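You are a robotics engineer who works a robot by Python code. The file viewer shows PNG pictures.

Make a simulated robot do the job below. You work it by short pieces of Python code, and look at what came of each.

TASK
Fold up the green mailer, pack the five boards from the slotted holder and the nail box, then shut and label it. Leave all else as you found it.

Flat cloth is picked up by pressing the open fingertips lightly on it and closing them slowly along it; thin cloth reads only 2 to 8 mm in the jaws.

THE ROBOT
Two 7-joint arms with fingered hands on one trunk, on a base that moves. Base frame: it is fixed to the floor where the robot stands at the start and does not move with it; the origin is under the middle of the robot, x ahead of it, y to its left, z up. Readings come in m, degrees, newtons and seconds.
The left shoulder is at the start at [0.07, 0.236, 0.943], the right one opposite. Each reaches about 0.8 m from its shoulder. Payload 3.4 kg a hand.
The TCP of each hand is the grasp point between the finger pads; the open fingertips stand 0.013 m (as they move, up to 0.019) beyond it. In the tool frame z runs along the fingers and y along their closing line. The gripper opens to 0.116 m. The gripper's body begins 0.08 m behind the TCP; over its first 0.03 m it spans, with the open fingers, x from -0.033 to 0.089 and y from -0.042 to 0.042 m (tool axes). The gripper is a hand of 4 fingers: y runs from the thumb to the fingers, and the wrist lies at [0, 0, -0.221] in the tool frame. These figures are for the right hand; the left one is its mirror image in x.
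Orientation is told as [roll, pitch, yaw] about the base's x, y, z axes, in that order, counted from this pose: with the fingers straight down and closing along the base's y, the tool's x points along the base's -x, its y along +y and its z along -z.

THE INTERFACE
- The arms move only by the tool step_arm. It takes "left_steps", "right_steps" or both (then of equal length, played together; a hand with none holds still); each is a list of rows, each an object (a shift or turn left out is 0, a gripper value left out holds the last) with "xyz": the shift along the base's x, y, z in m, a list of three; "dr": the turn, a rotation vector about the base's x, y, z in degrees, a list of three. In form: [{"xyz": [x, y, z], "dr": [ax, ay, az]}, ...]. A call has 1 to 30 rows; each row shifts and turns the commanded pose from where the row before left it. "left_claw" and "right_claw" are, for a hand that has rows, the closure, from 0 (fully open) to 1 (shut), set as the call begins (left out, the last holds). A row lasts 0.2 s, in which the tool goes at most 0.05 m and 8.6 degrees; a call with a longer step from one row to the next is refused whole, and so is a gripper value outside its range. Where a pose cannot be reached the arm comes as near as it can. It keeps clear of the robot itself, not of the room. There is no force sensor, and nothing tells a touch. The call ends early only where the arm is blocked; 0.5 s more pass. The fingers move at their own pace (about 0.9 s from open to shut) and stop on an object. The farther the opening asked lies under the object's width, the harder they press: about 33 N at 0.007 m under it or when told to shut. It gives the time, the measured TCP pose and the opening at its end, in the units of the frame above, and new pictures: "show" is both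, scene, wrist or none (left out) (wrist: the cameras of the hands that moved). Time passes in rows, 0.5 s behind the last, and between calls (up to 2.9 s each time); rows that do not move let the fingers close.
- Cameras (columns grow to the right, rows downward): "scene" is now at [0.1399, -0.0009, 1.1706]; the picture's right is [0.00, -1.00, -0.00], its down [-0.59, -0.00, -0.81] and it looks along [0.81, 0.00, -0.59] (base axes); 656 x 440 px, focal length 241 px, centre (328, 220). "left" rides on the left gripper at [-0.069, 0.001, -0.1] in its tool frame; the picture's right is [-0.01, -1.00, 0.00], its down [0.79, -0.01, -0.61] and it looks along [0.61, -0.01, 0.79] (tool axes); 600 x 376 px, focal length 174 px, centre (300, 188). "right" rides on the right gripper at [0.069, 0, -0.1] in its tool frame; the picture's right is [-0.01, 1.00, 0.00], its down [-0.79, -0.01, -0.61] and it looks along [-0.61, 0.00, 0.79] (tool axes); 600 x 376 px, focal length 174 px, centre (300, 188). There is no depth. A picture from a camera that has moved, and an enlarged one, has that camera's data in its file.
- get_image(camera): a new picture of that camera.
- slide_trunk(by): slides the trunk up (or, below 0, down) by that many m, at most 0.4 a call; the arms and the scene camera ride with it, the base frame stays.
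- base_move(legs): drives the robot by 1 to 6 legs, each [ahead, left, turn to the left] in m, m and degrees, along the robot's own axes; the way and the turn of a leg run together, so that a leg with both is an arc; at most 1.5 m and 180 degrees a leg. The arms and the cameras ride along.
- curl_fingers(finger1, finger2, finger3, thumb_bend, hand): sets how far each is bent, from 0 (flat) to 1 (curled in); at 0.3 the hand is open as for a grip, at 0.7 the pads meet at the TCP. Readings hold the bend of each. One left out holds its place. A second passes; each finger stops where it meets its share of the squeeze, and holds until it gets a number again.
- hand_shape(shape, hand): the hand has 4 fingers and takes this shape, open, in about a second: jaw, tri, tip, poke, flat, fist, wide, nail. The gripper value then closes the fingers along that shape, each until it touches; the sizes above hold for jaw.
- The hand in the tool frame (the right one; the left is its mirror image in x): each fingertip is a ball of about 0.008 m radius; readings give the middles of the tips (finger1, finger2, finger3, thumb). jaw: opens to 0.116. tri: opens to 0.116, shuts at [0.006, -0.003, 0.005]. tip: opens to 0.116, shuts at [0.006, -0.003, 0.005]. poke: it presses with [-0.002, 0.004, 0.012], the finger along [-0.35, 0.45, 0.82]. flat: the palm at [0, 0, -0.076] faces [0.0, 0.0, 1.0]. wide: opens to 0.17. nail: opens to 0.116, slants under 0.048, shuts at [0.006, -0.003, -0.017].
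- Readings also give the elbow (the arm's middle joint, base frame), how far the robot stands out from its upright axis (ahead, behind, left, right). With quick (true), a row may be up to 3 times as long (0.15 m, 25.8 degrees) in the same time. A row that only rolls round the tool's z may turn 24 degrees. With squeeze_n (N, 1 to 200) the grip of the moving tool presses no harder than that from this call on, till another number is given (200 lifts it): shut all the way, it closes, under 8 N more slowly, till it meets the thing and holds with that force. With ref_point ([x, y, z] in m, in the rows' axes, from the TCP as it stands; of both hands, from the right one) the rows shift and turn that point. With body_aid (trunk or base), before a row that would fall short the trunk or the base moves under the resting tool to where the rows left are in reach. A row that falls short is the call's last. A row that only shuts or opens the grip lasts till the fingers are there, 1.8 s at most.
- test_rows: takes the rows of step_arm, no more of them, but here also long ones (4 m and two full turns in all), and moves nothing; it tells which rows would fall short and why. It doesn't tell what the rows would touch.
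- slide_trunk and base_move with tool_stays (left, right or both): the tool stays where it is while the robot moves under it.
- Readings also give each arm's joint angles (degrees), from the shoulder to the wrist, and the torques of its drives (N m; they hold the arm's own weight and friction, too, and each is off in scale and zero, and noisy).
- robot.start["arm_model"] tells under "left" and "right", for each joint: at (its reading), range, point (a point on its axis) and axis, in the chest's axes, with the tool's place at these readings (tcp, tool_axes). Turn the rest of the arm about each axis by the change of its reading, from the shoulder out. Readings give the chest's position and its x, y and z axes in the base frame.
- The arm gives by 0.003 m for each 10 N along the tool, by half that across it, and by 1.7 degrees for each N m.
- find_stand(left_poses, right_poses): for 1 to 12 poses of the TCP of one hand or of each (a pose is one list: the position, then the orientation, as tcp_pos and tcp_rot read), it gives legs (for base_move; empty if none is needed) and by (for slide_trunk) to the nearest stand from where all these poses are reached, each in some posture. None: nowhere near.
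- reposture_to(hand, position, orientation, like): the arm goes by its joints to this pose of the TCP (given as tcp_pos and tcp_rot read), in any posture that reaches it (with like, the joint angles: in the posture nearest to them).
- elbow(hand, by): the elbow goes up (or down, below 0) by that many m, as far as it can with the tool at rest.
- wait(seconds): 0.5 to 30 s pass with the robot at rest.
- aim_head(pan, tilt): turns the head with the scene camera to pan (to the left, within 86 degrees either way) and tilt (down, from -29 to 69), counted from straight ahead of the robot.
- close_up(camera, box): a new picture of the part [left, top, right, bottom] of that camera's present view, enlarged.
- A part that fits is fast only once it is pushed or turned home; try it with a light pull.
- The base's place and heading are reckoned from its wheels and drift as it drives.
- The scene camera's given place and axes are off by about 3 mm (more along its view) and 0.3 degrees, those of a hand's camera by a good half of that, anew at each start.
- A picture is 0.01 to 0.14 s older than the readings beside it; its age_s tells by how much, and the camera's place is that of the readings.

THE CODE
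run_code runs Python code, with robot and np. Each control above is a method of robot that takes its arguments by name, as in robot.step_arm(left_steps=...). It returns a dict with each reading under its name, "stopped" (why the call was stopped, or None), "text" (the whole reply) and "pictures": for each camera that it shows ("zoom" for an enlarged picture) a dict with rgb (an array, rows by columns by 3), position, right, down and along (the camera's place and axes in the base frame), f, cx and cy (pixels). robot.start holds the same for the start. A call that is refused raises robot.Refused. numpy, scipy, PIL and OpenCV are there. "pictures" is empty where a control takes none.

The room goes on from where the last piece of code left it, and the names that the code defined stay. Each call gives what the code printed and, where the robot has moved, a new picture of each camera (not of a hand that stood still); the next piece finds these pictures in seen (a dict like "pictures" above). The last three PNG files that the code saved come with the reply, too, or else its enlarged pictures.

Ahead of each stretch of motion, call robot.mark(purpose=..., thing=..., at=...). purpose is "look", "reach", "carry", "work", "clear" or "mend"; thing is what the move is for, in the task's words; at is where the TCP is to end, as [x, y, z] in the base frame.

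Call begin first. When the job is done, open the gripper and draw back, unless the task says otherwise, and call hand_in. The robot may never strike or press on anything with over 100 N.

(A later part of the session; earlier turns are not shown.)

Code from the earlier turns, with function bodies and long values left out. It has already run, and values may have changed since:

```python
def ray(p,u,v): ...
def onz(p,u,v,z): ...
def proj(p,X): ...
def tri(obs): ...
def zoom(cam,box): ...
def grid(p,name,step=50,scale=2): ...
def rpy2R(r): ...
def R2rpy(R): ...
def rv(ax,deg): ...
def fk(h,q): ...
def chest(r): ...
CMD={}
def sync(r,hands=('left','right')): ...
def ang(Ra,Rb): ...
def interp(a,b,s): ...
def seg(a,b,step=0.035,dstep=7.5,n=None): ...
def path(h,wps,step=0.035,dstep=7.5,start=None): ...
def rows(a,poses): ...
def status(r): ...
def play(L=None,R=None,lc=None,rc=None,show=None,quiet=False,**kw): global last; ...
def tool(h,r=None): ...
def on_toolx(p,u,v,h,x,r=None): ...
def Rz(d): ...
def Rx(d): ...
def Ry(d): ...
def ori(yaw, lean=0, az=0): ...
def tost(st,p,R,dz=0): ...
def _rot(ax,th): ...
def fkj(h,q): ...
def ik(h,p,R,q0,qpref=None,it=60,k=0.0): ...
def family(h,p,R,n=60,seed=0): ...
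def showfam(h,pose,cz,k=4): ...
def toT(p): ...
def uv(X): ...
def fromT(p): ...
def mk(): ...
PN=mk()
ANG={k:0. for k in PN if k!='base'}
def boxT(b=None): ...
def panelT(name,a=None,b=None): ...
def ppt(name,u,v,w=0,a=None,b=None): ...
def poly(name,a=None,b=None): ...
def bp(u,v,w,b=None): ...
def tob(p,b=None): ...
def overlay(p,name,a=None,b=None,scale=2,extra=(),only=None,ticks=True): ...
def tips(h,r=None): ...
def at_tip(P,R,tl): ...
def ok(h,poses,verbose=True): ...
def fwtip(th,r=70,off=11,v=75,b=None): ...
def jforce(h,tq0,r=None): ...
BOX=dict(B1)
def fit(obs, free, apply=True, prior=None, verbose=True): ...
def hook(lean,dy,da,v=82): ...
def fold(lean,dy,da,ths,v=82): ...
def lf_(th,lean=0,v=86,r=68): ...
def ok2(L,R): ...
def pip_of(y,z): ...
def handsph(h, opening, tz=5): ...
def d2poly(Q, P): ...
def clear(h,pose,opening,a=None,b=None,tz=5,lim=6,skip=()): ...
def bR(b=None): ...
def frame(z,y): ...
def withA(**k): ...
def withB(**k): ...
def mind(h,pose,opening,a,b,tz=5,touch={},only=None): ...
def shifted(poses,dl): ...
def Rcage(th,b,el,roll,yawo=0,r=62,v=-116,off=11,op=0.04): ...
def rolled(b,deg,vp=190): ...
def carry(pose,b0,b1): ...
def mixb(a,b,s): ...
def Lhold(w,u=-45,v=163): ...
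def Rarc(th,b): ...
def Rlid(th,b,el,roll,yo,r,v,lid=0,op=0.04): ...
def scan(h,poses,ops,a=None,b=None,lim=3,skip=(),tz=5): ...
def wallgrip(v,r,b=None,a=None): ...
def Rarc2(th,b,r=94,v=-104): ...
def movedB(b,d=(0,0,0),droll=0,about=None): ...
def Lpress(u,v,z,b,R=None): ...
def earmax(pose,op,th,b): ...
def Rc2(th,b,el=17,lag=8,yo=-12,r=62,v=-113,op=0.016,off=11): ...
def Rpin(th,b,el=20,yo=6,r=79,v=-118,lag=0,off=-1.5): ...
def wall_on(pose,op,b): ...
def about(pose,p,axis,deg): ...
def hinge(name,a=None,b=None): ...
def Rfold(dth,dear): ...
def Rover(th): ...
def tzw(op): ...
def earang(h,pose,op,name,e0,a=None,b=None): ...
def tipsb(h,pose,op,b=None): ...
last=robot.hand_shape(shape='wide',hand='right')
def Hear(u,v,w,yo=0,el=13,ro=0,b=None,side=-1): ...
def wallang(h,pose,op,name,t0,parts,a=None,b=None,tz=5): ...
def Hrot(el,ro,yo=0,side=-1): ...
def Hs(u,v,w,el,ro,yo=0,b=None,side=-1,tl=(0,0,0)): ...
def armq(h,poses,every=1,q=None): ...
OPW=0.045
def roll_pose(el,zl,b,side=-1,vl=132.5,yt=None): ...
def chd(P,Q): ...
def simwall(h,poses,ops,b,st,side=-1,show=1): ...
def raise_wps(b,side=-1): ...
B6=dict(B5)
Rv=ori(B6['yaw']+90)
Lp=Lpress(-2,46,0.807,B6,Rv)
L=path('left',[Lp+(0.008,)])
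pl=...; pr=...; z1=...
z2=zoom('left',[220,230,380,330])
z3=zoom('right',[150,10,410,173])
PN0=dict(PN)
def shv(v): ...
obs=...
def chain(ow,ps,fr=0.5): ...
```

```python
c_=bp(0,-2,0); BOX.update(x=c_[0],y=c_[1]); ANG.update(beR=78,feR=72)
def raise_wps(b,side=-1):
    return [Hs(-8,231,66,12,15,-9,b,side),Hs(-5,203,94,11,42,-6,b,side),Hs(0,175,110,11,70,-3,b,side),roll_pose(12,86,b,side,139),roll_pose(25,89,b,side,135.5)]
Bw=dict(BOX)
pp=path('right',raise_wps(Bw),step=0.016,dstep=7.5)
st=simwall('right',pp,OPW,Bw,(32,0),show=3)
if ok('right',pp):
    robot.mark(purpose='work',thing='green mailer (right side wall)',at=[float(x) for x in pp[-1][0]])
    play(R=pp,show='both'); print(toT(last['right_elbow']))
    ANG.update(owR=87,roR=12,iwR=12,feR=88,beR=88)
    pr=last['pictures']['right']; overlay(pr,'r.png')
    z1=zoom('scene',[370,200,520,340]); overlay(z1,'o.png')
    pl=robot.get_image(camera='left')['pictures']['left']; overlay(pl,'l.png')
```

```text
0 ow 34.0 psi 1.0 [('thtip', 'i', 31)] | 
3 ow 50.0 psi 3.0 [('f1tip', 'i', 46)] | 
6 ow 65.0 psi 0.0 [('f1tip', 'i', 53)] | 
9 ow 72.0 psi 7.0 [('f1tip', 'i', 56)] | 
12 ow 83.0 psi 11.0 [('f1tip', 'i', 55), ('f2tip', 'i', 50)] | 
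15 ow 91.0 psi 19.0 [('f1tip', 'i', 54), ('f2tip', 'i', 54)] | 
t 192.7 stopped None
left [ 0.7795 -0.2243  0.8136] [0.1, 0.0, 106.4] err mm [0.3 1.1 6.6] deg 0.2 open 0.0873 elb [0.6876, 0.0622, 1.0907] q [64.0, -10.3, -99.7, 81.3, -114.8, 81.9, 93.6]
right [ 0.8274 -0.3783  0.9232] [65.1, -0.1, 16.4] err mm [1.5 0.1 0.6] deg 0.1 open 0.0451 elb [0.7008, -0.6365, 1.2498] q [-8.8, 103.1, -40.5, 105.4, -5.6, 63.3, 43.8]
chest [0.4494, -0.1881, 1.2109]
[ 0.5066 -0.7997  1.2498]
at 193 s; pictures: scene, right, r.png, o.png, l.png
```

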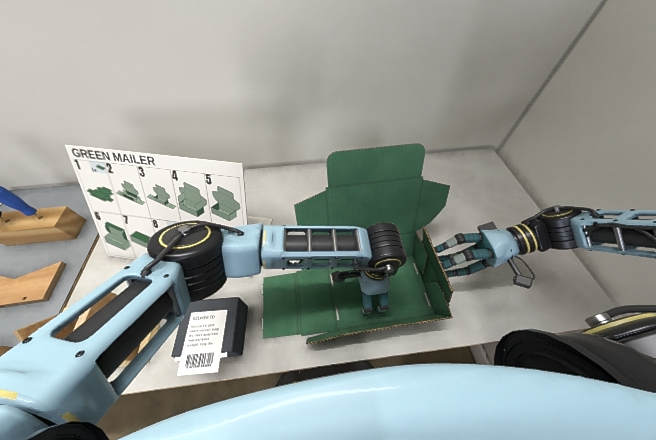

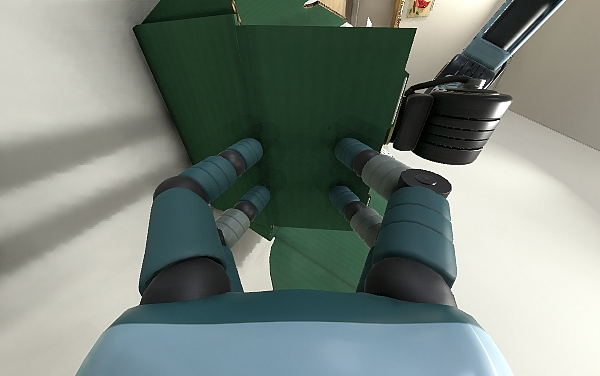

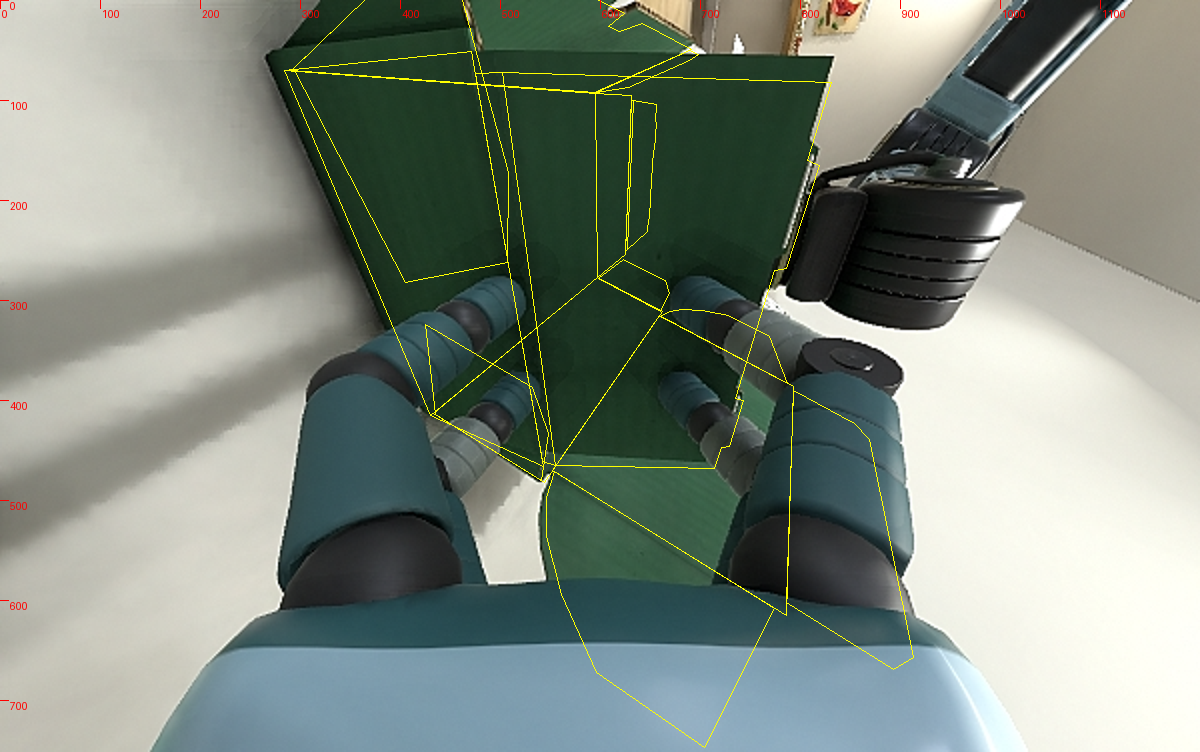

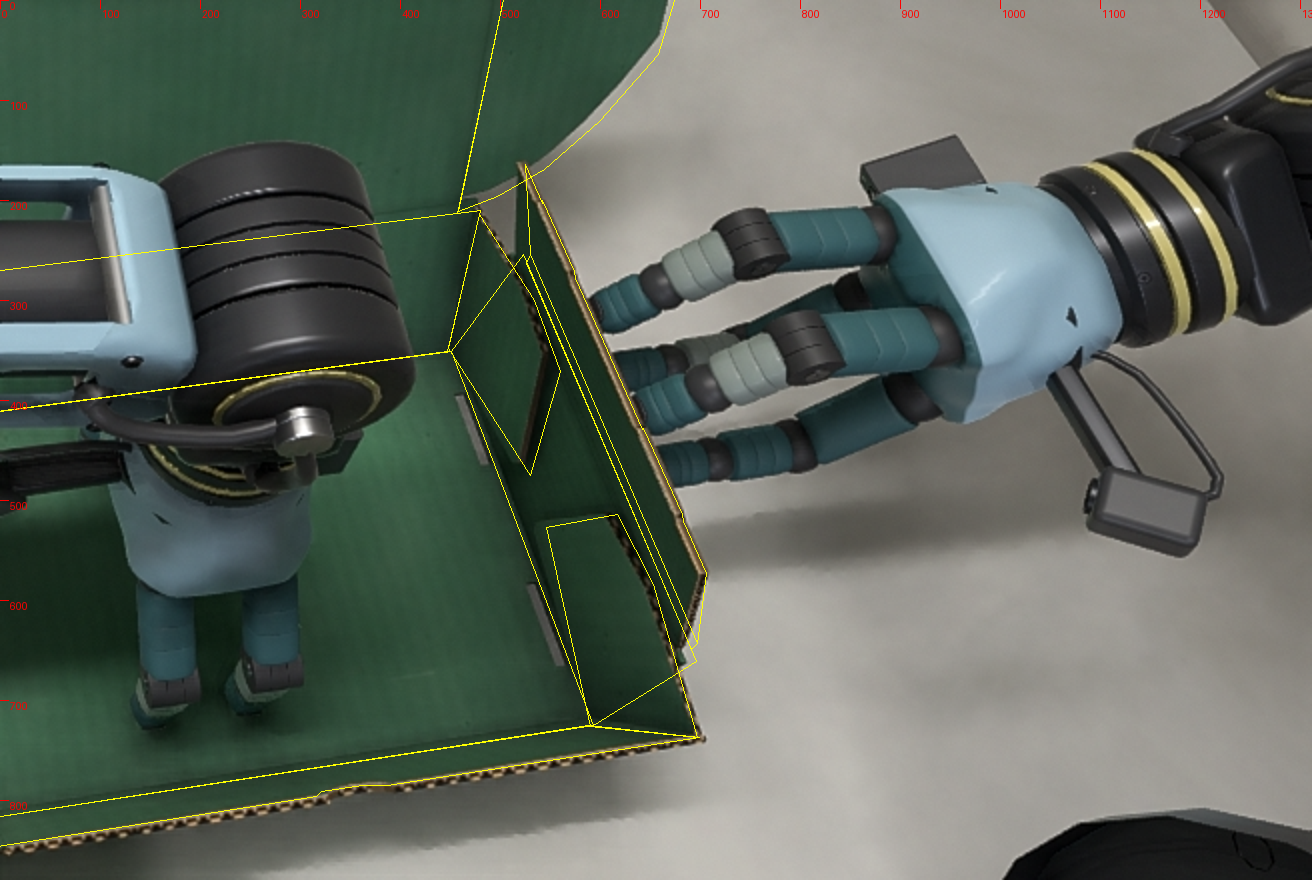

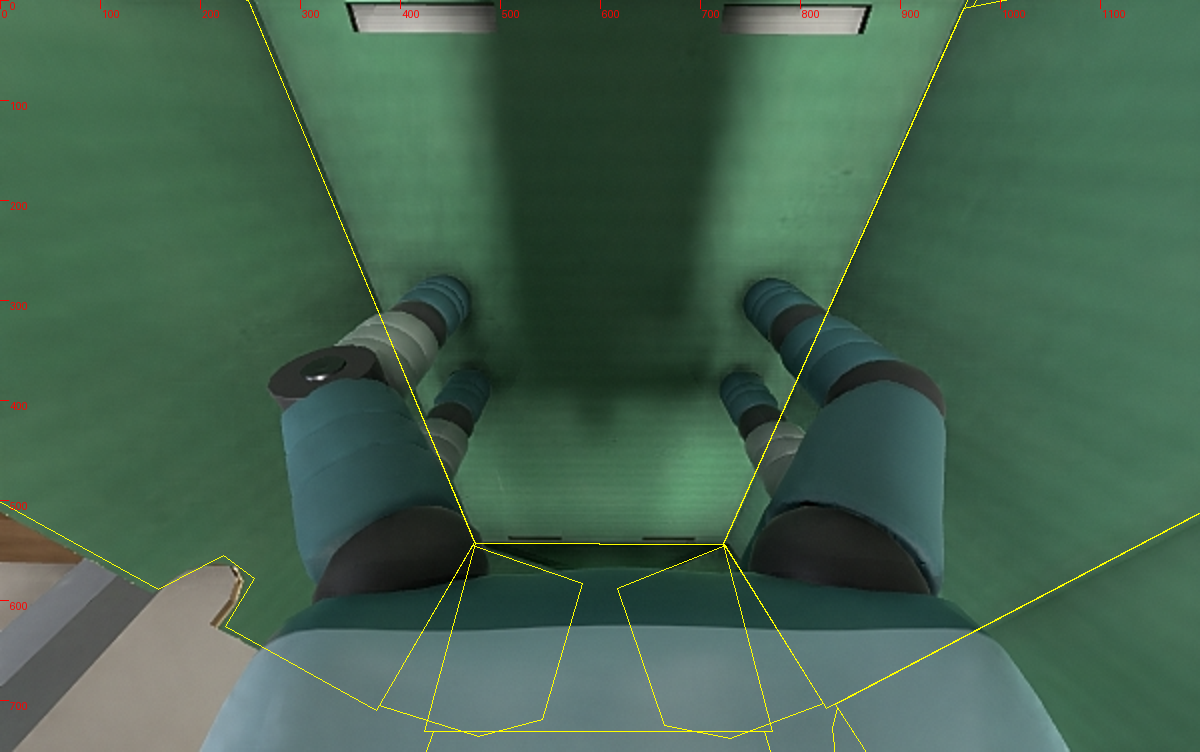

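```python
RT=[(48,95,134.5),(64,88,134.5),(65,63,134),(78,56,134),(88,48,134),(90,36,134)]
pp=path('right',[roll_pose(e,z,Bw,vl=v) for e,z,v in RT],step=0.012,dstep=6)
print(len(pp),ok('right',pp))
c,C=chest(last)
F=family('right',C.T@(CMD['right'][0]-c),C.T@CMD['right'][1],n=40)
for q0,pts in F[::max(1,len(F)//6)]:
    print('start',np.round(q0),np.round(toT(c+C@pts[3]),3))
    armq('right',pp,every=99,q=q0)
print('now'); armq('right',pp,every=3)
```

```text
17 True
start [-18.  26.  35. 105. -81. 114.  93.] [ 0.421 -0.668  0.976]
0 [-19.  27.  34. 110. -84. 113.  95.] e0.000 elbT [ 0.417 -0.671  0.979] wrT [ 0.699 -0.771  1.036]
16 [ -17.   42.   -4.  135. -140.  105.  124.] e0.000 elbT [ 0.439 -0.715  1.007] wrT [ 0.695 -0.561  1.066]
start [-18.  26.  35. 105. -81. 114.  93.] [ 0.421 -0.668  0.976]
0 [-19.  27.  34. 110. -84. 113.  95.] e0.000 elbT [ 0.417 -0.671  0.979] wrT [ 0.699 -0.771  1.036]
16 [ -17.   42.   -4.  135. -140.  105.  124.] e0.000 elbT [ 0.439 -0.715  1.007] wrT [ 0.695 -0.561  1.066]
start [-29.  41.  28. 105. -67.  98.  88.] [ 0.4   -0.727  1.027]
0 [-31.  43.  30. 110. -71.  96.  91.] e0.000 elbT [ 0.397 -0.732  1.034] wrT [ 0.699 -0.771  1.036]
16 [ -11.   64.  -15.  135. -127.   91.  138.] e0.000 elbT [ 0.478 -0.774  1.08 ] wrT [ 0.695 -0.561  1.066]
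start [-36.  50.  27. 105. -60.  90.  84.] [ 0.399 -0.754  1.062]
0 [-38.  52.  29. 110. -64.  87.  88.] e0.000 elbT [ 0.396 -0.759  1.07 ] wrT [ 0.699 -0.771  1.036]
16 [ -54.  114.   17.  135. -110.   52.  159.] e0.000 elbT [ 0.589 -0.772  1.259] wrT [ 0.695 -0.561  1.066]
start [-52.  67.  28. 105. -43.  76.  73.] [ 0.418 -0.792  1.134]
0 [-56.  67.  34. 110. -49.  74.  78.] e0.000 elbT [ 0.413 -0.793  1.14 ] wrT [ 0.699 -0.771  1.036]
16 [ -65.  106.   30.  135. -112.   60.  155.] e0.000 elbT [ 0.567 -0.786  1.226] wrT [ 0.695 -0.561  1.066]
start [-65.  74.  35. 105. -35.  72.  67.] [ 0.433 -0.801  1.164]
0 [-65.  71.  39. 110. -44.  70.  75.] e0.000 elbT [ 0.422 -0.799  1.161] wrT [ 0.699 -0.771  1.036]
16 [ -65.  106.   30.  135. -112.   60.  155.] e0.000 elbT [ 0.567 -0.786  1.226] wrT [ 0.695 -0.561  1.066]
start [ 94.   3. 129. 105.  81. 114. -15.] [ 0.737 -0.553  1.21 ]
0 [ 96.  -2. 127. 110.  82. 110. -14.] e0.000 elbT [ 0.738 -0.533  1.222] wrT [ 0.699 -0.771  1.036]
16 [123. -22. 146. 138. 108.  35.  -6.] e0.121 elbT [ 0.688 -0.433  1.334] wrT [ 0.695 -0.561  1.066]
now
0 [ -9. 108. -40. 110.  -7.  57.  46.] e0.000 elbT [ 0.508 -0.796  1.272] wrT [ 0.699 -0.771  1.036]
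3 [-11. 121. -35. 123. -12.  40.  56.] e0.000 elbT [ 0.522 -0.772  1.331] wrT [ 0.698 -0.72   1.087]
6 [-21. 135. -24. 132. -17.  24.  69.] e0.000 elbT [ 0.564 -0.728  1.375] wrT [ 0.697 -0.663  1.108]
9 [-28. 134. -21. 131. -18.  19.  69.] e0.000 elbT [ 0.583 -0.73   1.359] wrT [ 0.697 -0.659  1.085]
12 [-37. 146. -12. 135. -37.   7. 101.] e0.020 elbT [ 0.628 -0.682  1.372] wrT [ 0.696 -0.608  1.087]
15 [ -44.  146.   -0.  136. -102.   23.  170.] e0.000 elbT [ 0.65  -0.676  1.353] wrT [ 0.695 -0.564  1.072]
16 [ -47.  143.    2.  135. -105.   27.  171.] e0.000 elbT [ 0.649 -0.688  1.339] wrT [ 0.695 -0.561  1.066]
at 193 s; pictures: scene
```

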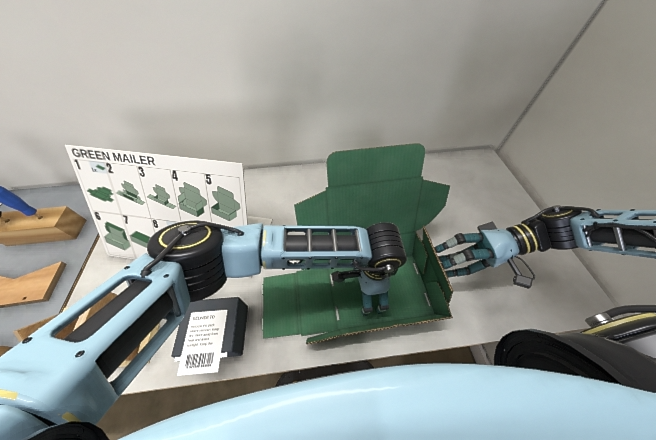

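```python
robot.mark(purpose='work',thing='green mailer (right inner wall)',at=[float(x) for x in pp[-1][0]])
last=robot.elbow(hand='right',by=-0.07); status(last); print(toT(last['right_elbow']))
armq('right',pp,every=3)
print(ok('right',pp))
```

```text
t 195.3 stopped None
left [ 0.7792 -0.2244  0.8137] [0.0, -0.1, 106.2] err mm [-0.   1.   6.7] deg 0.1 open 0.0873 elb [0.6864, 0.0612, 1.0903] q [63.0, -10.3, -99.4, 80.8, -115.7, 82.1, 93.1]
right [ 0.8274 -0.3783  0.923 ] [65.1, -0.1, 16.4] err mm [1.5 0.1 0.4] deg 0.1 open 0.0448 elb [0.6429, -0.6586, 1.1877] q [101.7, 101.4, -136.5, 104.9, -29.4, 68.7, 62.5]
chest [0.4492, -0.1873, 1.2152]
[ 0.4449 -0.8057  1.1877]
0 [ 101.  104. -132.  109.  -38.   66.   70.] e0.000 elbT [ 0.437 -0.804  1.188] wrT [ 0.699 -0.771  1.036]
3 [  97.  107. -121.  123.  -60.   62.   92.] e0.000 elbT [ 0.425 -0.803  1.194] wrT [ 0.698 -0.72   1.087]
6 [  94.  103. -116.  132.  -82.   61.  114.] e0.000 elbT [ 0.443 -0.805  1.2  ] wrT [ 0.697 -0.663  1.108]
9 [  92.  100. -119.  130.  -85.   57.  115.] e0.000 elbT [ 0.456 -0.806  1.2  ] wrT [ 0.697 -0.659  1.085]
12 [  90.   92. -119.  135. -102.   61.  135.] e0.000 elbT [ 0.492 -0.804  1.201] wrT [ 0.696 -0.608  1.087]
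15 [  88.   82. -121.  135. -114.   67.  150.] e0.000 elbT [ 0.54  -0.795  1.198] wrT [ 0.695 -0.564  1.072]
16 [  87.   80. -122.  135. -116.   67.  152.] e0.000 elbT [ 0.547 -0.793  1.197] wrT [ 0.695 -0.561  1.066]
True
at 195 s; pictures: scene
```

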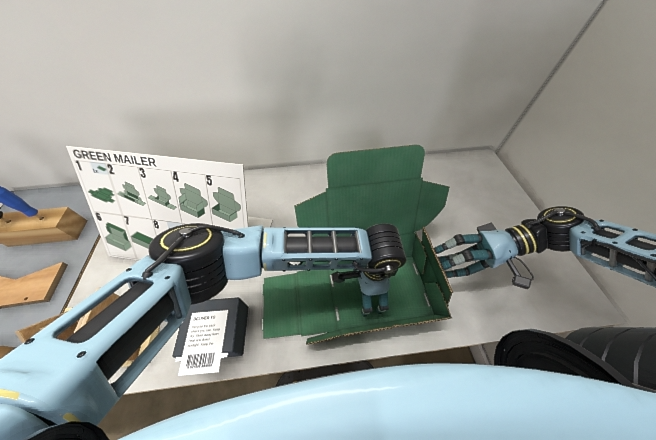

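```python
st=simwall('right',pp,OPW,Bw,(88,24),show=2)
tqr=last['right_joint torques']
play(R=pp[:9],show='both'); print(toT(last['right_elbow']),np.round(np.array(last['right_fingertips'])*1000,1))
ANG.update(owR=89,roR=48,iwR=48)
pr=last['pictures']['right']; overlay(pr,'r.png')
z1=zoom('scene',[370,200,520,340]); overlay(z1,'o.png'); grid(z1,'g.png',step=1000)
```

```text
0 ow 90.0 psi 27.0 [('f1tip', 'i', 53), ('f2tip', 'i', 53)] | 
2 ow 90.0 psi 38.0 [('f1tip', 'i', 53), ('f2tip', 'i', 53)] | 
4 ow 92.0 psi 47.0 [('f1tip', 'i', 48), ('f2tip', 'i', 48)] | 
6 ow 87.0 psi 73.0 [('f1tip', 'i', 49), ('f2tip', 'i', 49), ('f3tip', 'r', 0), ('thtip', 'r', 0)] | feR:thtip+6
8 ow 88.0 psi 92.0 [('f1tip', 'i', 41), ('f2tip', 'i', 41), ('f3tip', 'o', 73), ('thtip', 'o', 73)] | feR:thtip+2 beR:f3tip+3
10 ow 88.0 psi 112.0 [('f1tip', 'i', 41), ('f2tip', 'i', 41), ('f3tip', 'o', 62), ('thtip', 'o', 62)] | feR:thtip+1 beR:f3tip+2
12 ow 88.0 psi 125.0 [('f1tip', 'i', 47), ('f2tip', 'i', 47), ('f3tip', 'o', 57), ('thtip', 'o', 57)] | feR:thtip+1,thmid+5 beR:f3tip+1,f3mid+5
14 ow 88.0 psi 140.0 [('f1tip', 'i', 56), ('f2tip', 'i', 56), ('f3tip', 'o', 49), ('thtip', 'o', 49)] | feR:thtip+1,thmid+4 beR:f3tip+1,f3mid+4
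16 ow 87.0 psi 148.0 [('f1tip', 'i', 67), ('f2tip', 'i', 67), ('f3tip', 'o', 38), ('thtip', 'o', 38)] | feR:thtip+1,thmid+3 beR:f3tip+1,f3mid+3
t 197.7 stopped None
left [ 0.7791 -0.2244  0.8137] [0.0, 0.3, 106.3] err mm [-0.1  1.   6.7] deg 0.3 open 0.0868 elb [0.6864, 0.0612, 1.0903] q [62.9, -10.2, -99.3, 80.8, -115.8, 81.9, 93.0]
right [ 0.8225 -0.3589  0.8973] [26.0, -0.1, 16.2] err mm [1.8 1.9 4.6] deg 0.7 open 0.0463 elb [0.6521, -0.6554, 1.2037] q [89.4, 100.8, -114.7, 130.8, -82.1, 58.0, 113.9]
chest [0.4485, -0.1871, 1.214]
[ 0.4546 -0.805   1.2037] [[ 18.7  34.8   5.3]
 [-18.7  31.3   4.2]
 [-19.1 -30.4   5. ]
 [ 19.3 -30.8   4.7]]
at 198 s; pictures: scene, right, r.png, o.png, g.png
```

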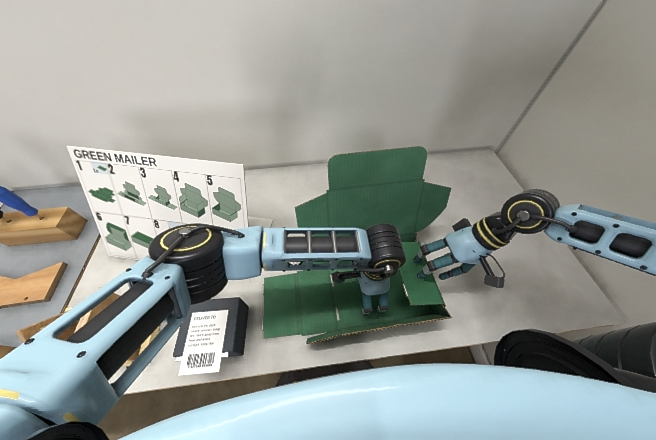

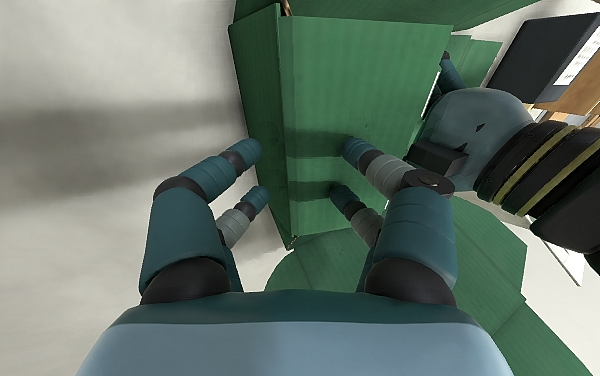

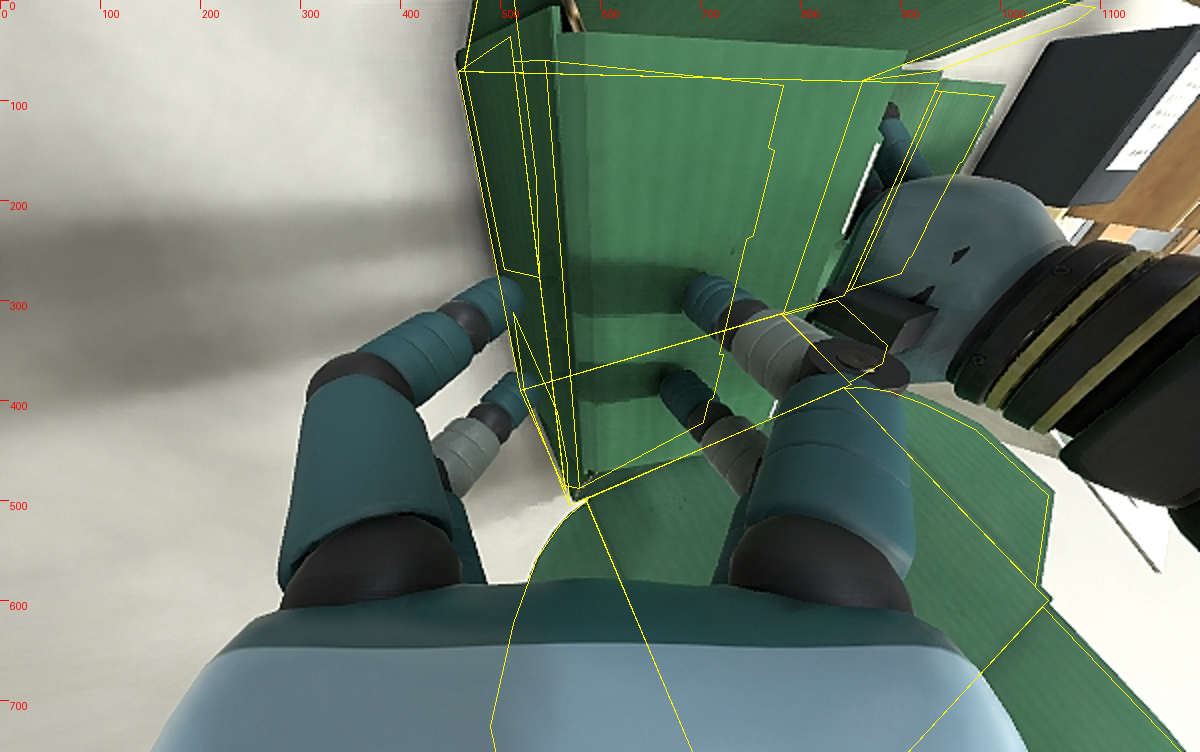

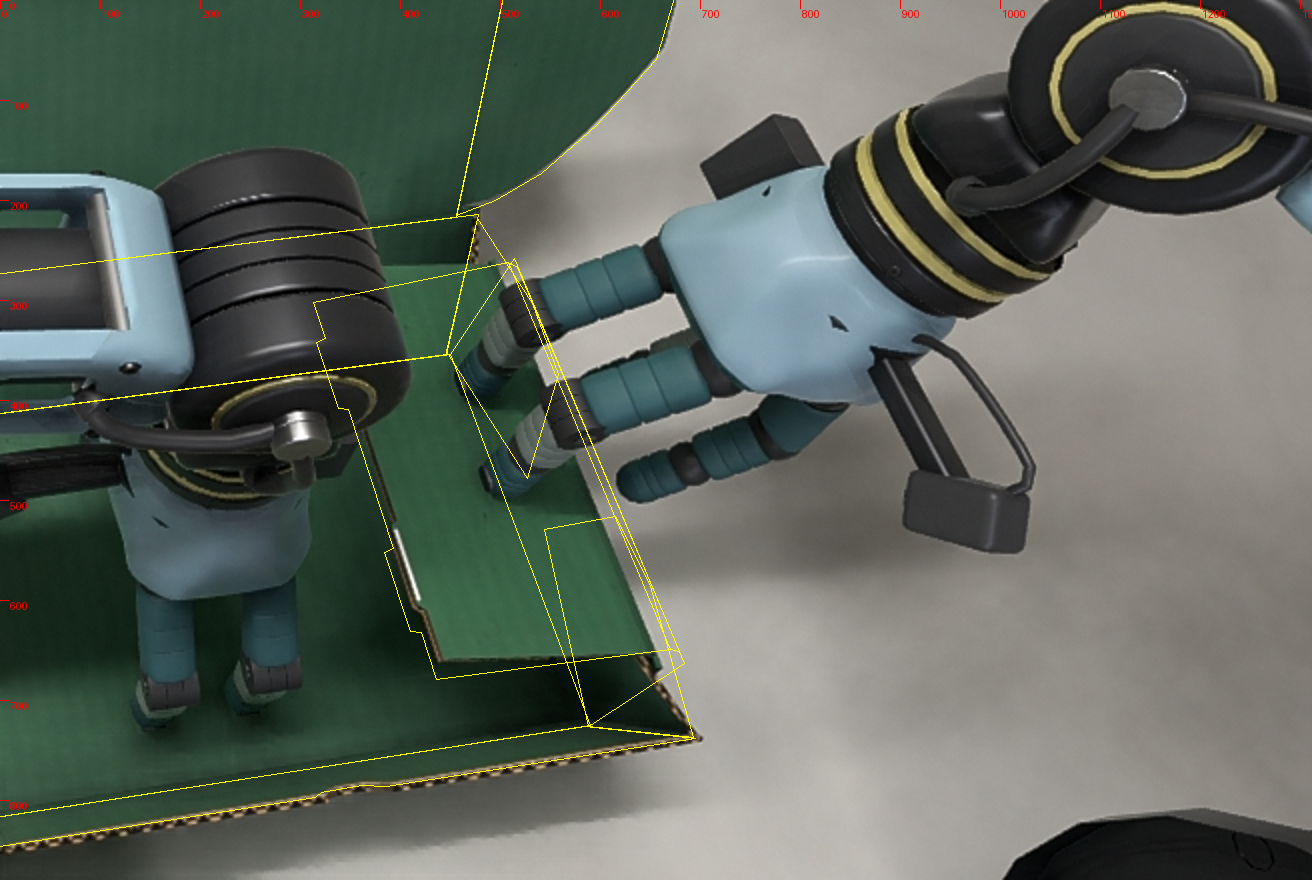

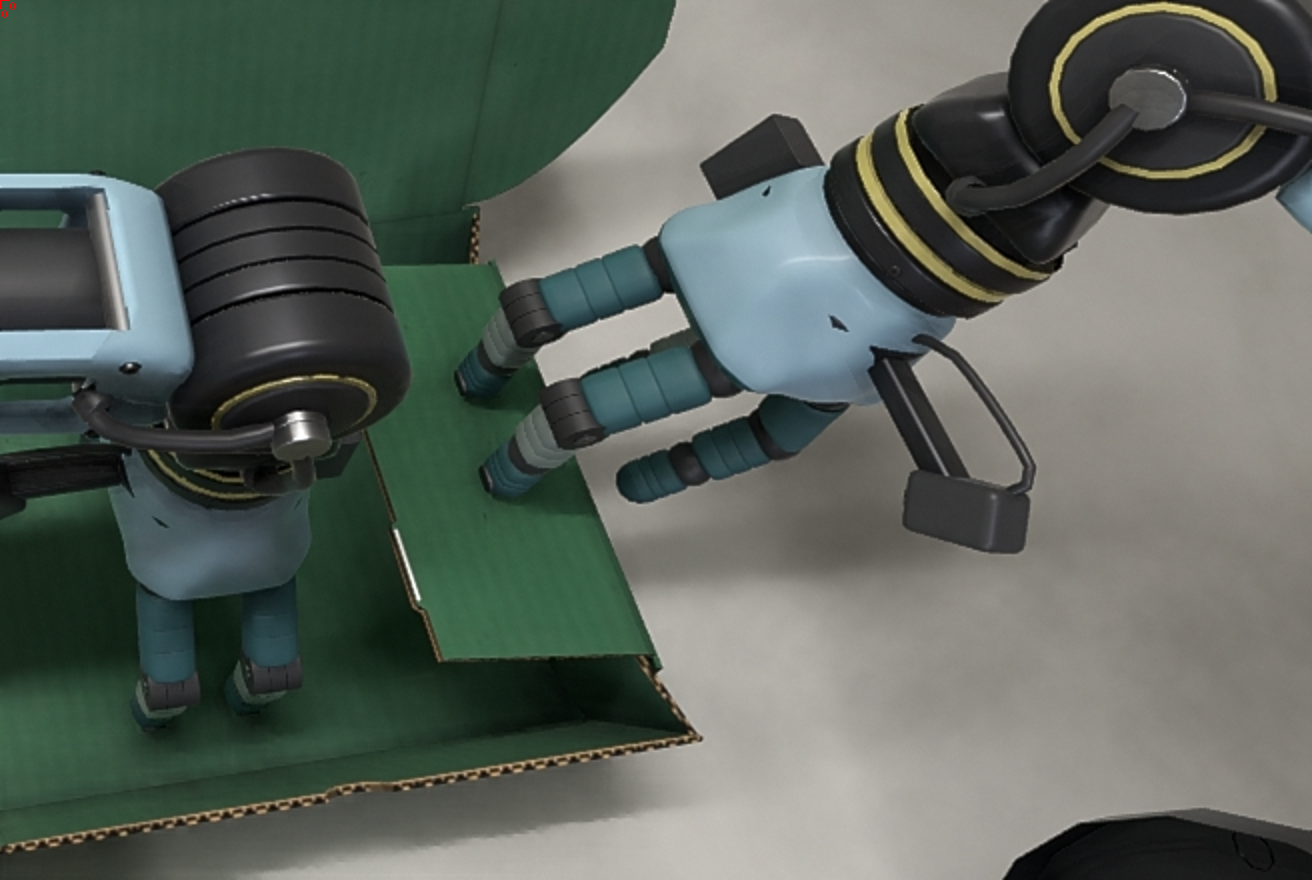

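```python
ANG.update(owR=96,roR=35,iwR=35,feR=100,beR=100)
z3=zoom('right',[220,0,380,100]); z4=zoom('right',[250,200,350,263])
obs=[(pr,'owR',-80,-206,557,8,-3),(pr,'iwR',-73,-293,906,50,-3),(pr,'iwR',-76,-213.5,580,32,-3),(z1,'iwR',-73,-293,440,660,-3),(z1,'owR',-80,-206,663,668,-3),(z1,'roR',76,-206,495,262,-3),(z1,'fw',-161.5,-119.5,700,738),(z1,'bw',162,-119.5,479,205),(pr,'base',-80,-121.5,458,52,-3)]
fit(obs,['owR','roR','iwR','fw','bw'])
overlay(z3,'a.png'); overlay(z4,'b.png'); overlay(z1,'o.png')
print(jforce('right',tqr))
```

```text
{'owR': 96.9, 'roR': 11.9, 'iwR': 58.9, 'fw': 74.0, 'bw': 68.6} res mm [5.  5.5 4.4 0.7 0.8 3.1 1.2 2.3 5.9]
[-0.6183 -4.5026 -6.8303]
at 198 s; pictures: a.png, b.png, o.png
```

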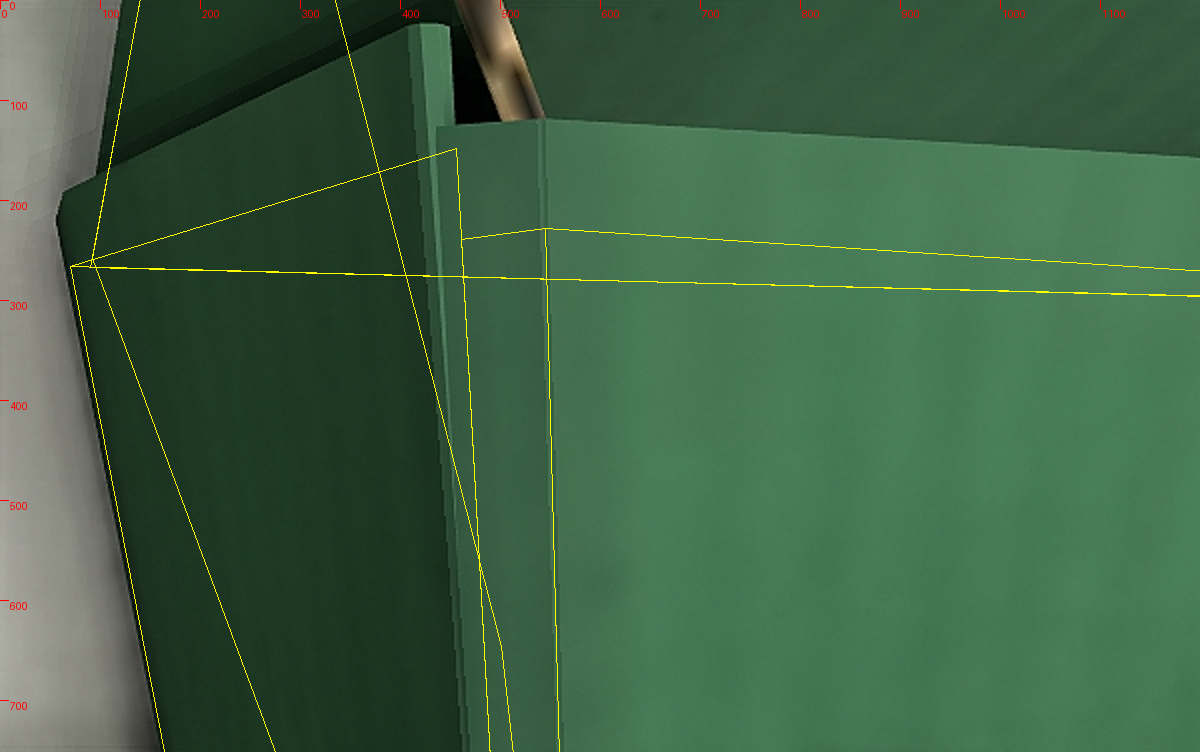

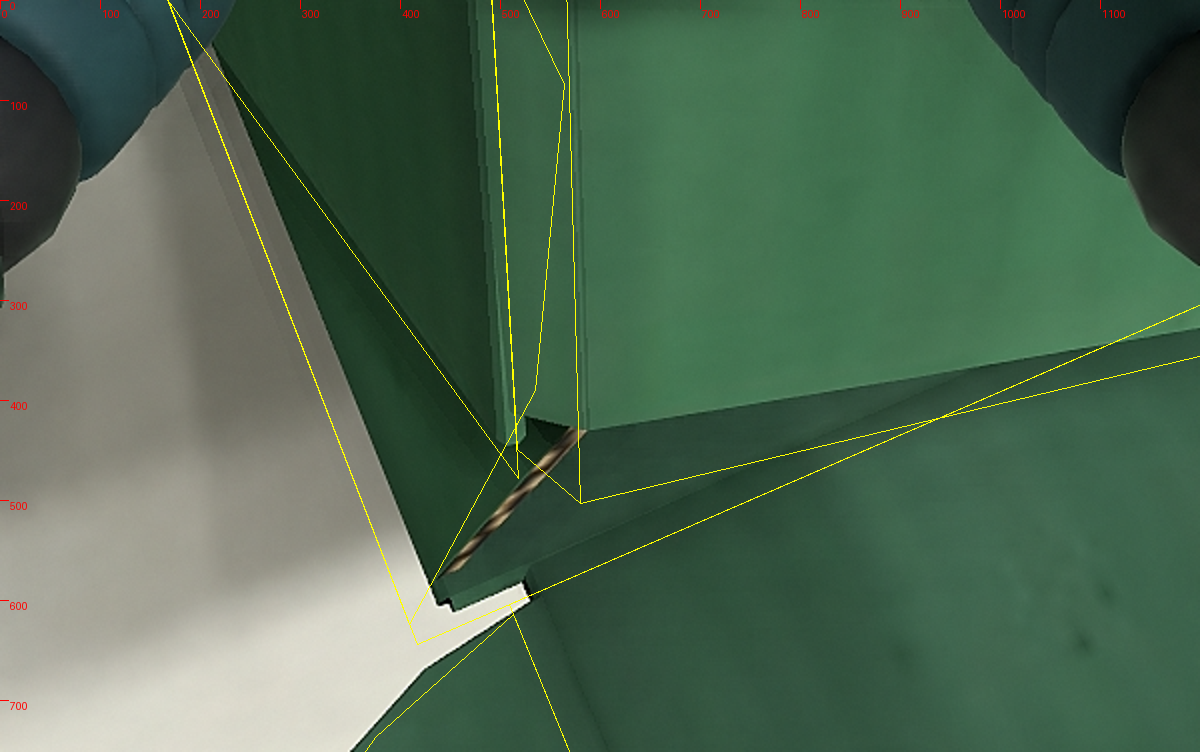

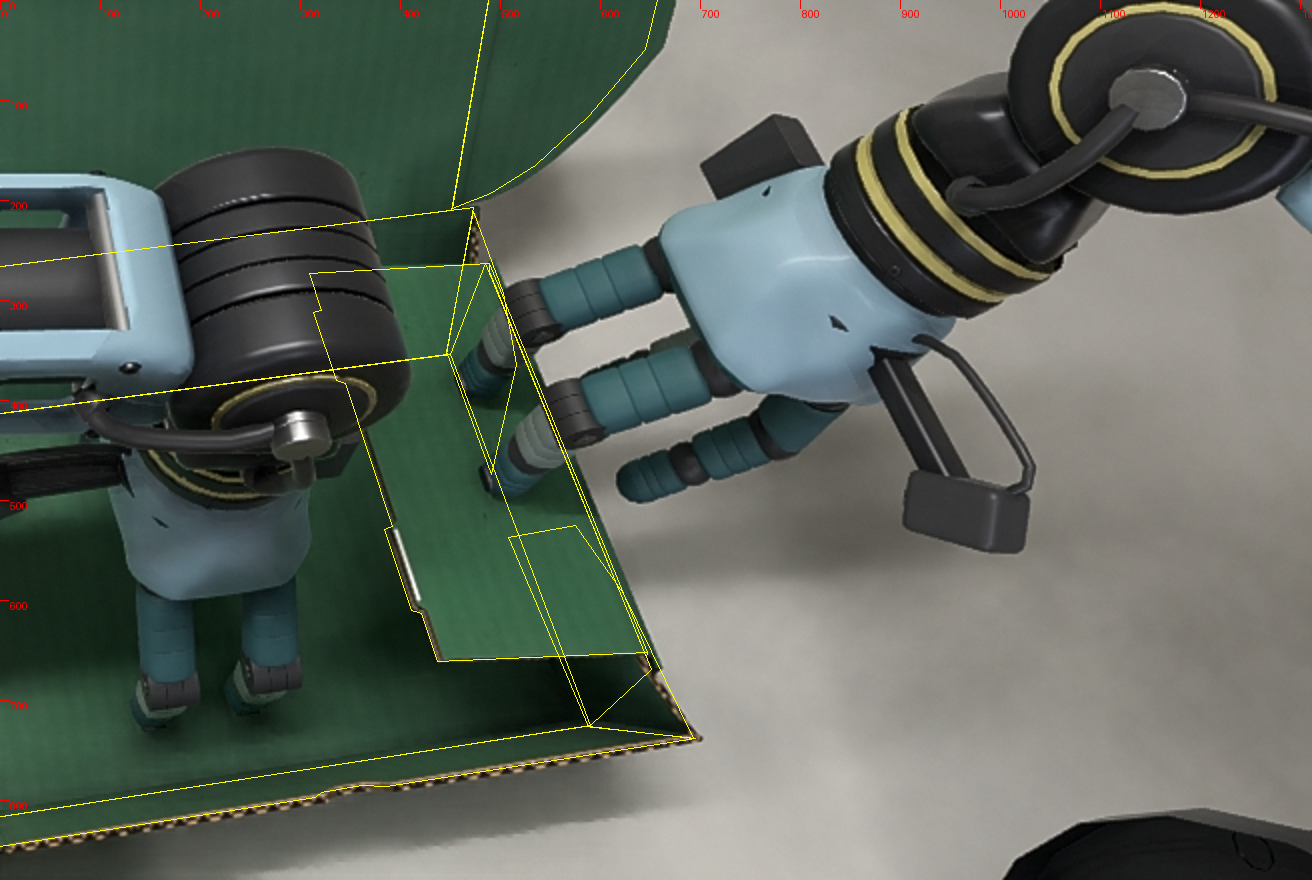

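```python
ANG.update(owR=96,roR=25,iwR=46,feR=105,beR=112,fw=74,bw=69,flL=1)
p0=CMD['left'][0]
def Gfw(v,r,fw,lean): 
    return (ppt('fw',-80-r,v,-1.5,withA(fw=fw)),ori(BOX['yaw']+90,lean,BOX['yaw']+180))
G=Gfw(28,63,74,12); Gup=(G[0]-G[1][:,2]*0.04,interp(G,(G[0],Rv),0.4)[1])
La=path('left',[(p0+[0,0,0.05],None,0.03),(bp(-25,32,106),None,0.035),Gup+(0.035,),G+(0.02,)])
scan('left',La[1:],0.087,lim=5)
Lb=[Gfw(28,63-4*min(1,2*s),74+18*s,12-20*s) for s in np.linspace(0,1,7)[1:]]
print(ok('left',La+Lb))
def Gfl(bw,el=62,r=188,v=140,yo=0,b=None):
    # pinch on the left lid flap from above-left
    Rw,tw=panelT('lid',withA(bw=bw,lid=0),b); e=np.radians(el)
    z=Rw@np.array([-np.sin(e),-np.cos(e),0]); y=Rw@np.array([0,0,1.])
    return (ppt('lid',80+r,v,-1.5,withA(bw=bw,lid=0),b),frame(z,y))
print(np.round(CMD['left'][1],2)); print(np.round(Gfl(69)[1],2))
c,C=chest(last)
for el,r,v in ((62,188,140),(45,180,140),(30,170,140)):
    for bw in (69,90):
        P=Gfl(bw,el,r,v); F=family('left',C.T@(P[0]-c),C.T@P[1],n=15)
        print(el,bw,'wrist T',np.round(toT(P[0]-P[1][:,2]*0.221),3),clear('left',P,0.04,withA(bw=bw),lim=10),[(np.round(q).tolist(),np.round(toT(c+C@pts[3]),2).tolist()) for q,pts in F[::max(1,len(F)//2)]][:2])
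```

```text
left left hand would fall short: row 8, 9 (row 8: the arm would meet the robot's body; short by 0.011 m and 1.0 degrees; another posture of the arm reaches the last pose; with body_aid the robot looks for a place from which the rows are in reach)
False
[[ 0.28 -0.96  0.  ]
 [-0.96 -0.28  0.  ]
 [ 0.    0.   -1.  ]]
[[ 0.41 -0.9  -0.17]
 [-0.8  -0.26 -0.54]
 [ 0.44  0.36 -0.82]]
62 69 wrist T [ 0.908 -0.21   1.161]  [([56.0, 8.0, -47.0, 74.0, -100.0, 101.0, 58.0], [0.68, -0.03, 1.08]), ([62.0, 12.0, -57.0, 74.0, -91.0, 95.0, 58.0], [0.68, -0.01, 1.1])]
62 90 wrist T [ 0.771 -0.212  1.187]  [([29.0, 1.0, -33.0, 113.0, -135.0, 114.0, 57.0], [0.59, -0.06, 0.99]), ([51.0, 23.0, -55.0, 113.0, -110.0, 90.0, 72.0], [0.65, 0.04, 1.06])]
45 69 wrist T [ 0.89  -0.157  1.117]  [([43.0, 13.0, -38.0, 82.0, -98.0, 92.0, 54.0], [0.64, -0.01, 1.03]), ([47.0, 16.0, -44.0, 82.0, -92.0, 88.0, 54.0], [0.65, 0.01, 1.05])]
45 90 wrist T [ 0.77  -0.159  1.14 ]  [([22.0, 12.0, -29.0, 116.0, -120.0, 95.0, 52.0], [0.56, -0.01, 0.97]), ([61.0, 41.0, -73.0, 116.0, -92.0, 55.0, 64.0], [0.63, 0.11, 1.12])]
30 69 wrist T [ 0.87  -0.123  1.065]  [([28.0, 6.0, -21.0, 86.0, -103.0, 92.0, 46.0], [0.59, -0.03, 0.99]), ([43.0, 27.0, -51.0, 86.0, -76.0, 69.0, 45.0], [0.62, 0.05, 1.04])]
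30 90 wrist T [ 0.769 -0.124  1.084]  [([8.0, 0.0, -15.0, 115.0, -120.0, 95.0, 35.0], [0.5, -0.06, 0.95]), ([30.0, 36.0, -46.0, 115.0, -93.0, 58.0, 45.0], [0.56, 0.09, 1.02])]
at 198 s; pictures: scene
```

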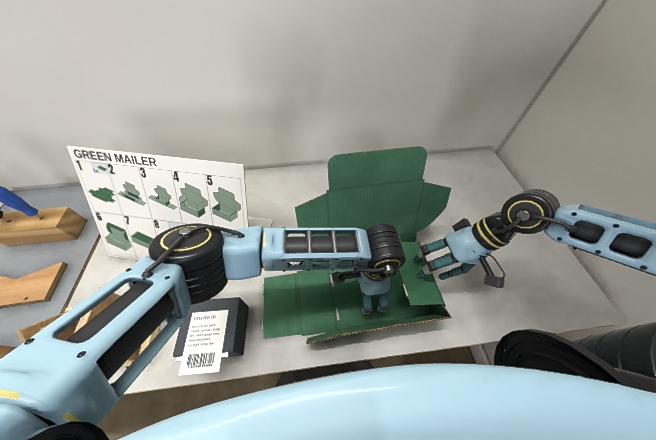

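```python
SGN=np.array([[0.779,0.067,0.803],[0.924,0.066,1.07]])
def dseg(P,A,B):
    t=np.clip((P-A)@(B-A)/((B-A)@(B-A)),0,1); return np.linalg.norm(P-A-np.outer(t,B-A),axis=1)
def dsign(P):
    # distance to the sign's face (a rectangle)
    A,B=SGN; e1=B-A; e2=np.array([0.004,0.419,0]); P=np.atleast_2d(P)-A
    s=np.clip(P@e1/(e1@e1),0,1); t=np.clip(P@e2/(e2@e2),0,1)
    return np.linalg.norm(P-np.outer(s,e1)-np.outer(t,e2),axis=1)
def signclear(h,poses,op=0.05,q=None):
    c,C=chest(last); q=np.array(last[h+'_joint angles'] if q is None else q); out=[]
    S,N=handsph(h,op)
    for p,R in poses:
        q,e,pts=ik(h,C.T@(p-c),C.T@R,q); E=c+C@pts[3]; Wr=p-R[:,2]*0.221
        fa=E+np.outer(np.linspace(0,1,12),Wr-E)
        out.append((round(float((dsign(p+S[:,:3]@R.T)-S[:,3]).min()),3),round(float((dsign(fa)-np.linspace(0.075,0.055,12)).min()),3)))
    return out
for v,lean in ((36,10),(45,10),(45,7),(55,8)):
    G=Gfw(v,63,74,lean); Gup=(G[0]-G[1][:,2]*0.04,interp(G,(G[0],Rv),0.4)[1])
    La=path('left',[(p0+[0,0,0.05],None,0.03),(bp(-25,v-4,106),None,0.035),Gup+(0.035,),G+(0.02,)])
    Lb=[Gfw(v,63-4*min(1,2*s),74+18*s,lean-20*s) for s in np.linspace(0,1,7)[1:]]
    print(v,lean,scan('left',La[1:],0.087,lim=4),ok('left',La+Lb))
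def Gfl(bw,el=78,r=186,v=146,tilt=0,b=None):
    Rw,tw=panelT('lid',withA(bw=bw+tilt,lid=0),b); e=np.radians(el)
    z=Rw@np.array([-np.sin(e),-np.cos(e),0]); y=Rw@np.array([0,0,1.])
    return (ppt('lid',80+r,v,-1.5,withA(bw=bw,lid=0),b),frame(z,y))
F0=Gfl(69,tilt=6); Fup=(F0[0]-F0[1][:,2]*0.05,F0[1])
Lc=path('left',[(Lb[-1][0]+[0,0,0.05],None),(bp(10,120,215),None),(bp(90,150,250),None),Fup,F0],start=Lb[-1])
Ld=[Gfl(bw,tilt=6) for bw in np.linspace(69,90,6)[1:]]
print(ok('left',La+Lb+Lc+Ld)); scan('left',Lc,0.05,withA(fw=85),lim=8)
print(signclear('left',La+Lb+Lc+Ld)[-14:])
```

```text
36 10 True True
45 10 True True
45 7 True True
55 8 True True
True
[(0.179, 0.155), (0.158, 0.151), (0.136, 0.149), (0.115, 0.147), (0.097, 0.131), (0.067, 0.113), (0.038, 0.096), (0.032, 0.079), (0.032, 0.065), (0.049, 0.081), (0.068, 0.098), (0.086, 0.116), (0.103, 0.133), (0.114, 0.151)]
at 198 s; pictures: scene
```

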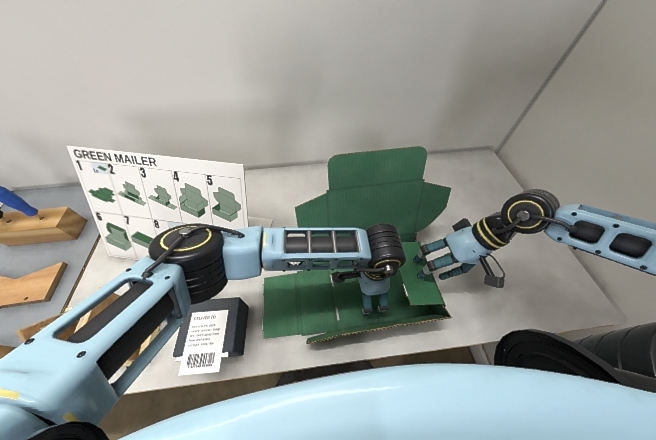

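```python
v,lean=38,10
G=Gfw(v,63,74,lean); Gup=(G[0]-G[1][:,2]*0.04,interp(G,(G[0],Rv),0.4)[1])
La=path('left',[(p0+[0,0,0.05],None,0.03),(bp(-25,v-4,106),None,0.035),Gup+(0.035,)])
if ok('left',La):
    robot.mark(purpose='reach',thing='green mailer (front wall, to set it upright)',at=[float(x) for x in G[0]])
    play(L=La,show='both')
    pl=last['pictures']['left']; overlay(pl,'l.png')
    z1=zoom('scene',[280,170,520,350]); overlay(z1,'o.png')
```

```text
t 199.6 stopped None
left [ 0.6778 -0.2501  0.904 ] [-6.1, -0.2, 106.4] err mm [-0.1 -0.2  0.7] deg 0.2 open 0.0901 elb [0.6976, 0.0472, 1.1213] q [68.8, -14.0, -98.1, 106.6, -115.9, 96.4, 119.1]
right [ 0.8227 -0.3589  0.8974] [26.0, 0.0, 16.2] err mm [2.  1.9 4.7] deg 0.7 open 0.0441 elb [0.6497, -0.6575, 1.2039] q [89.4, 100.9, -114.6, 131.0, -82.1, 58.2, 114.1]
chest [0.4483, -0.1866, 1.2141]
at 200 s; pictures: scene, left, l.png, o.png
```

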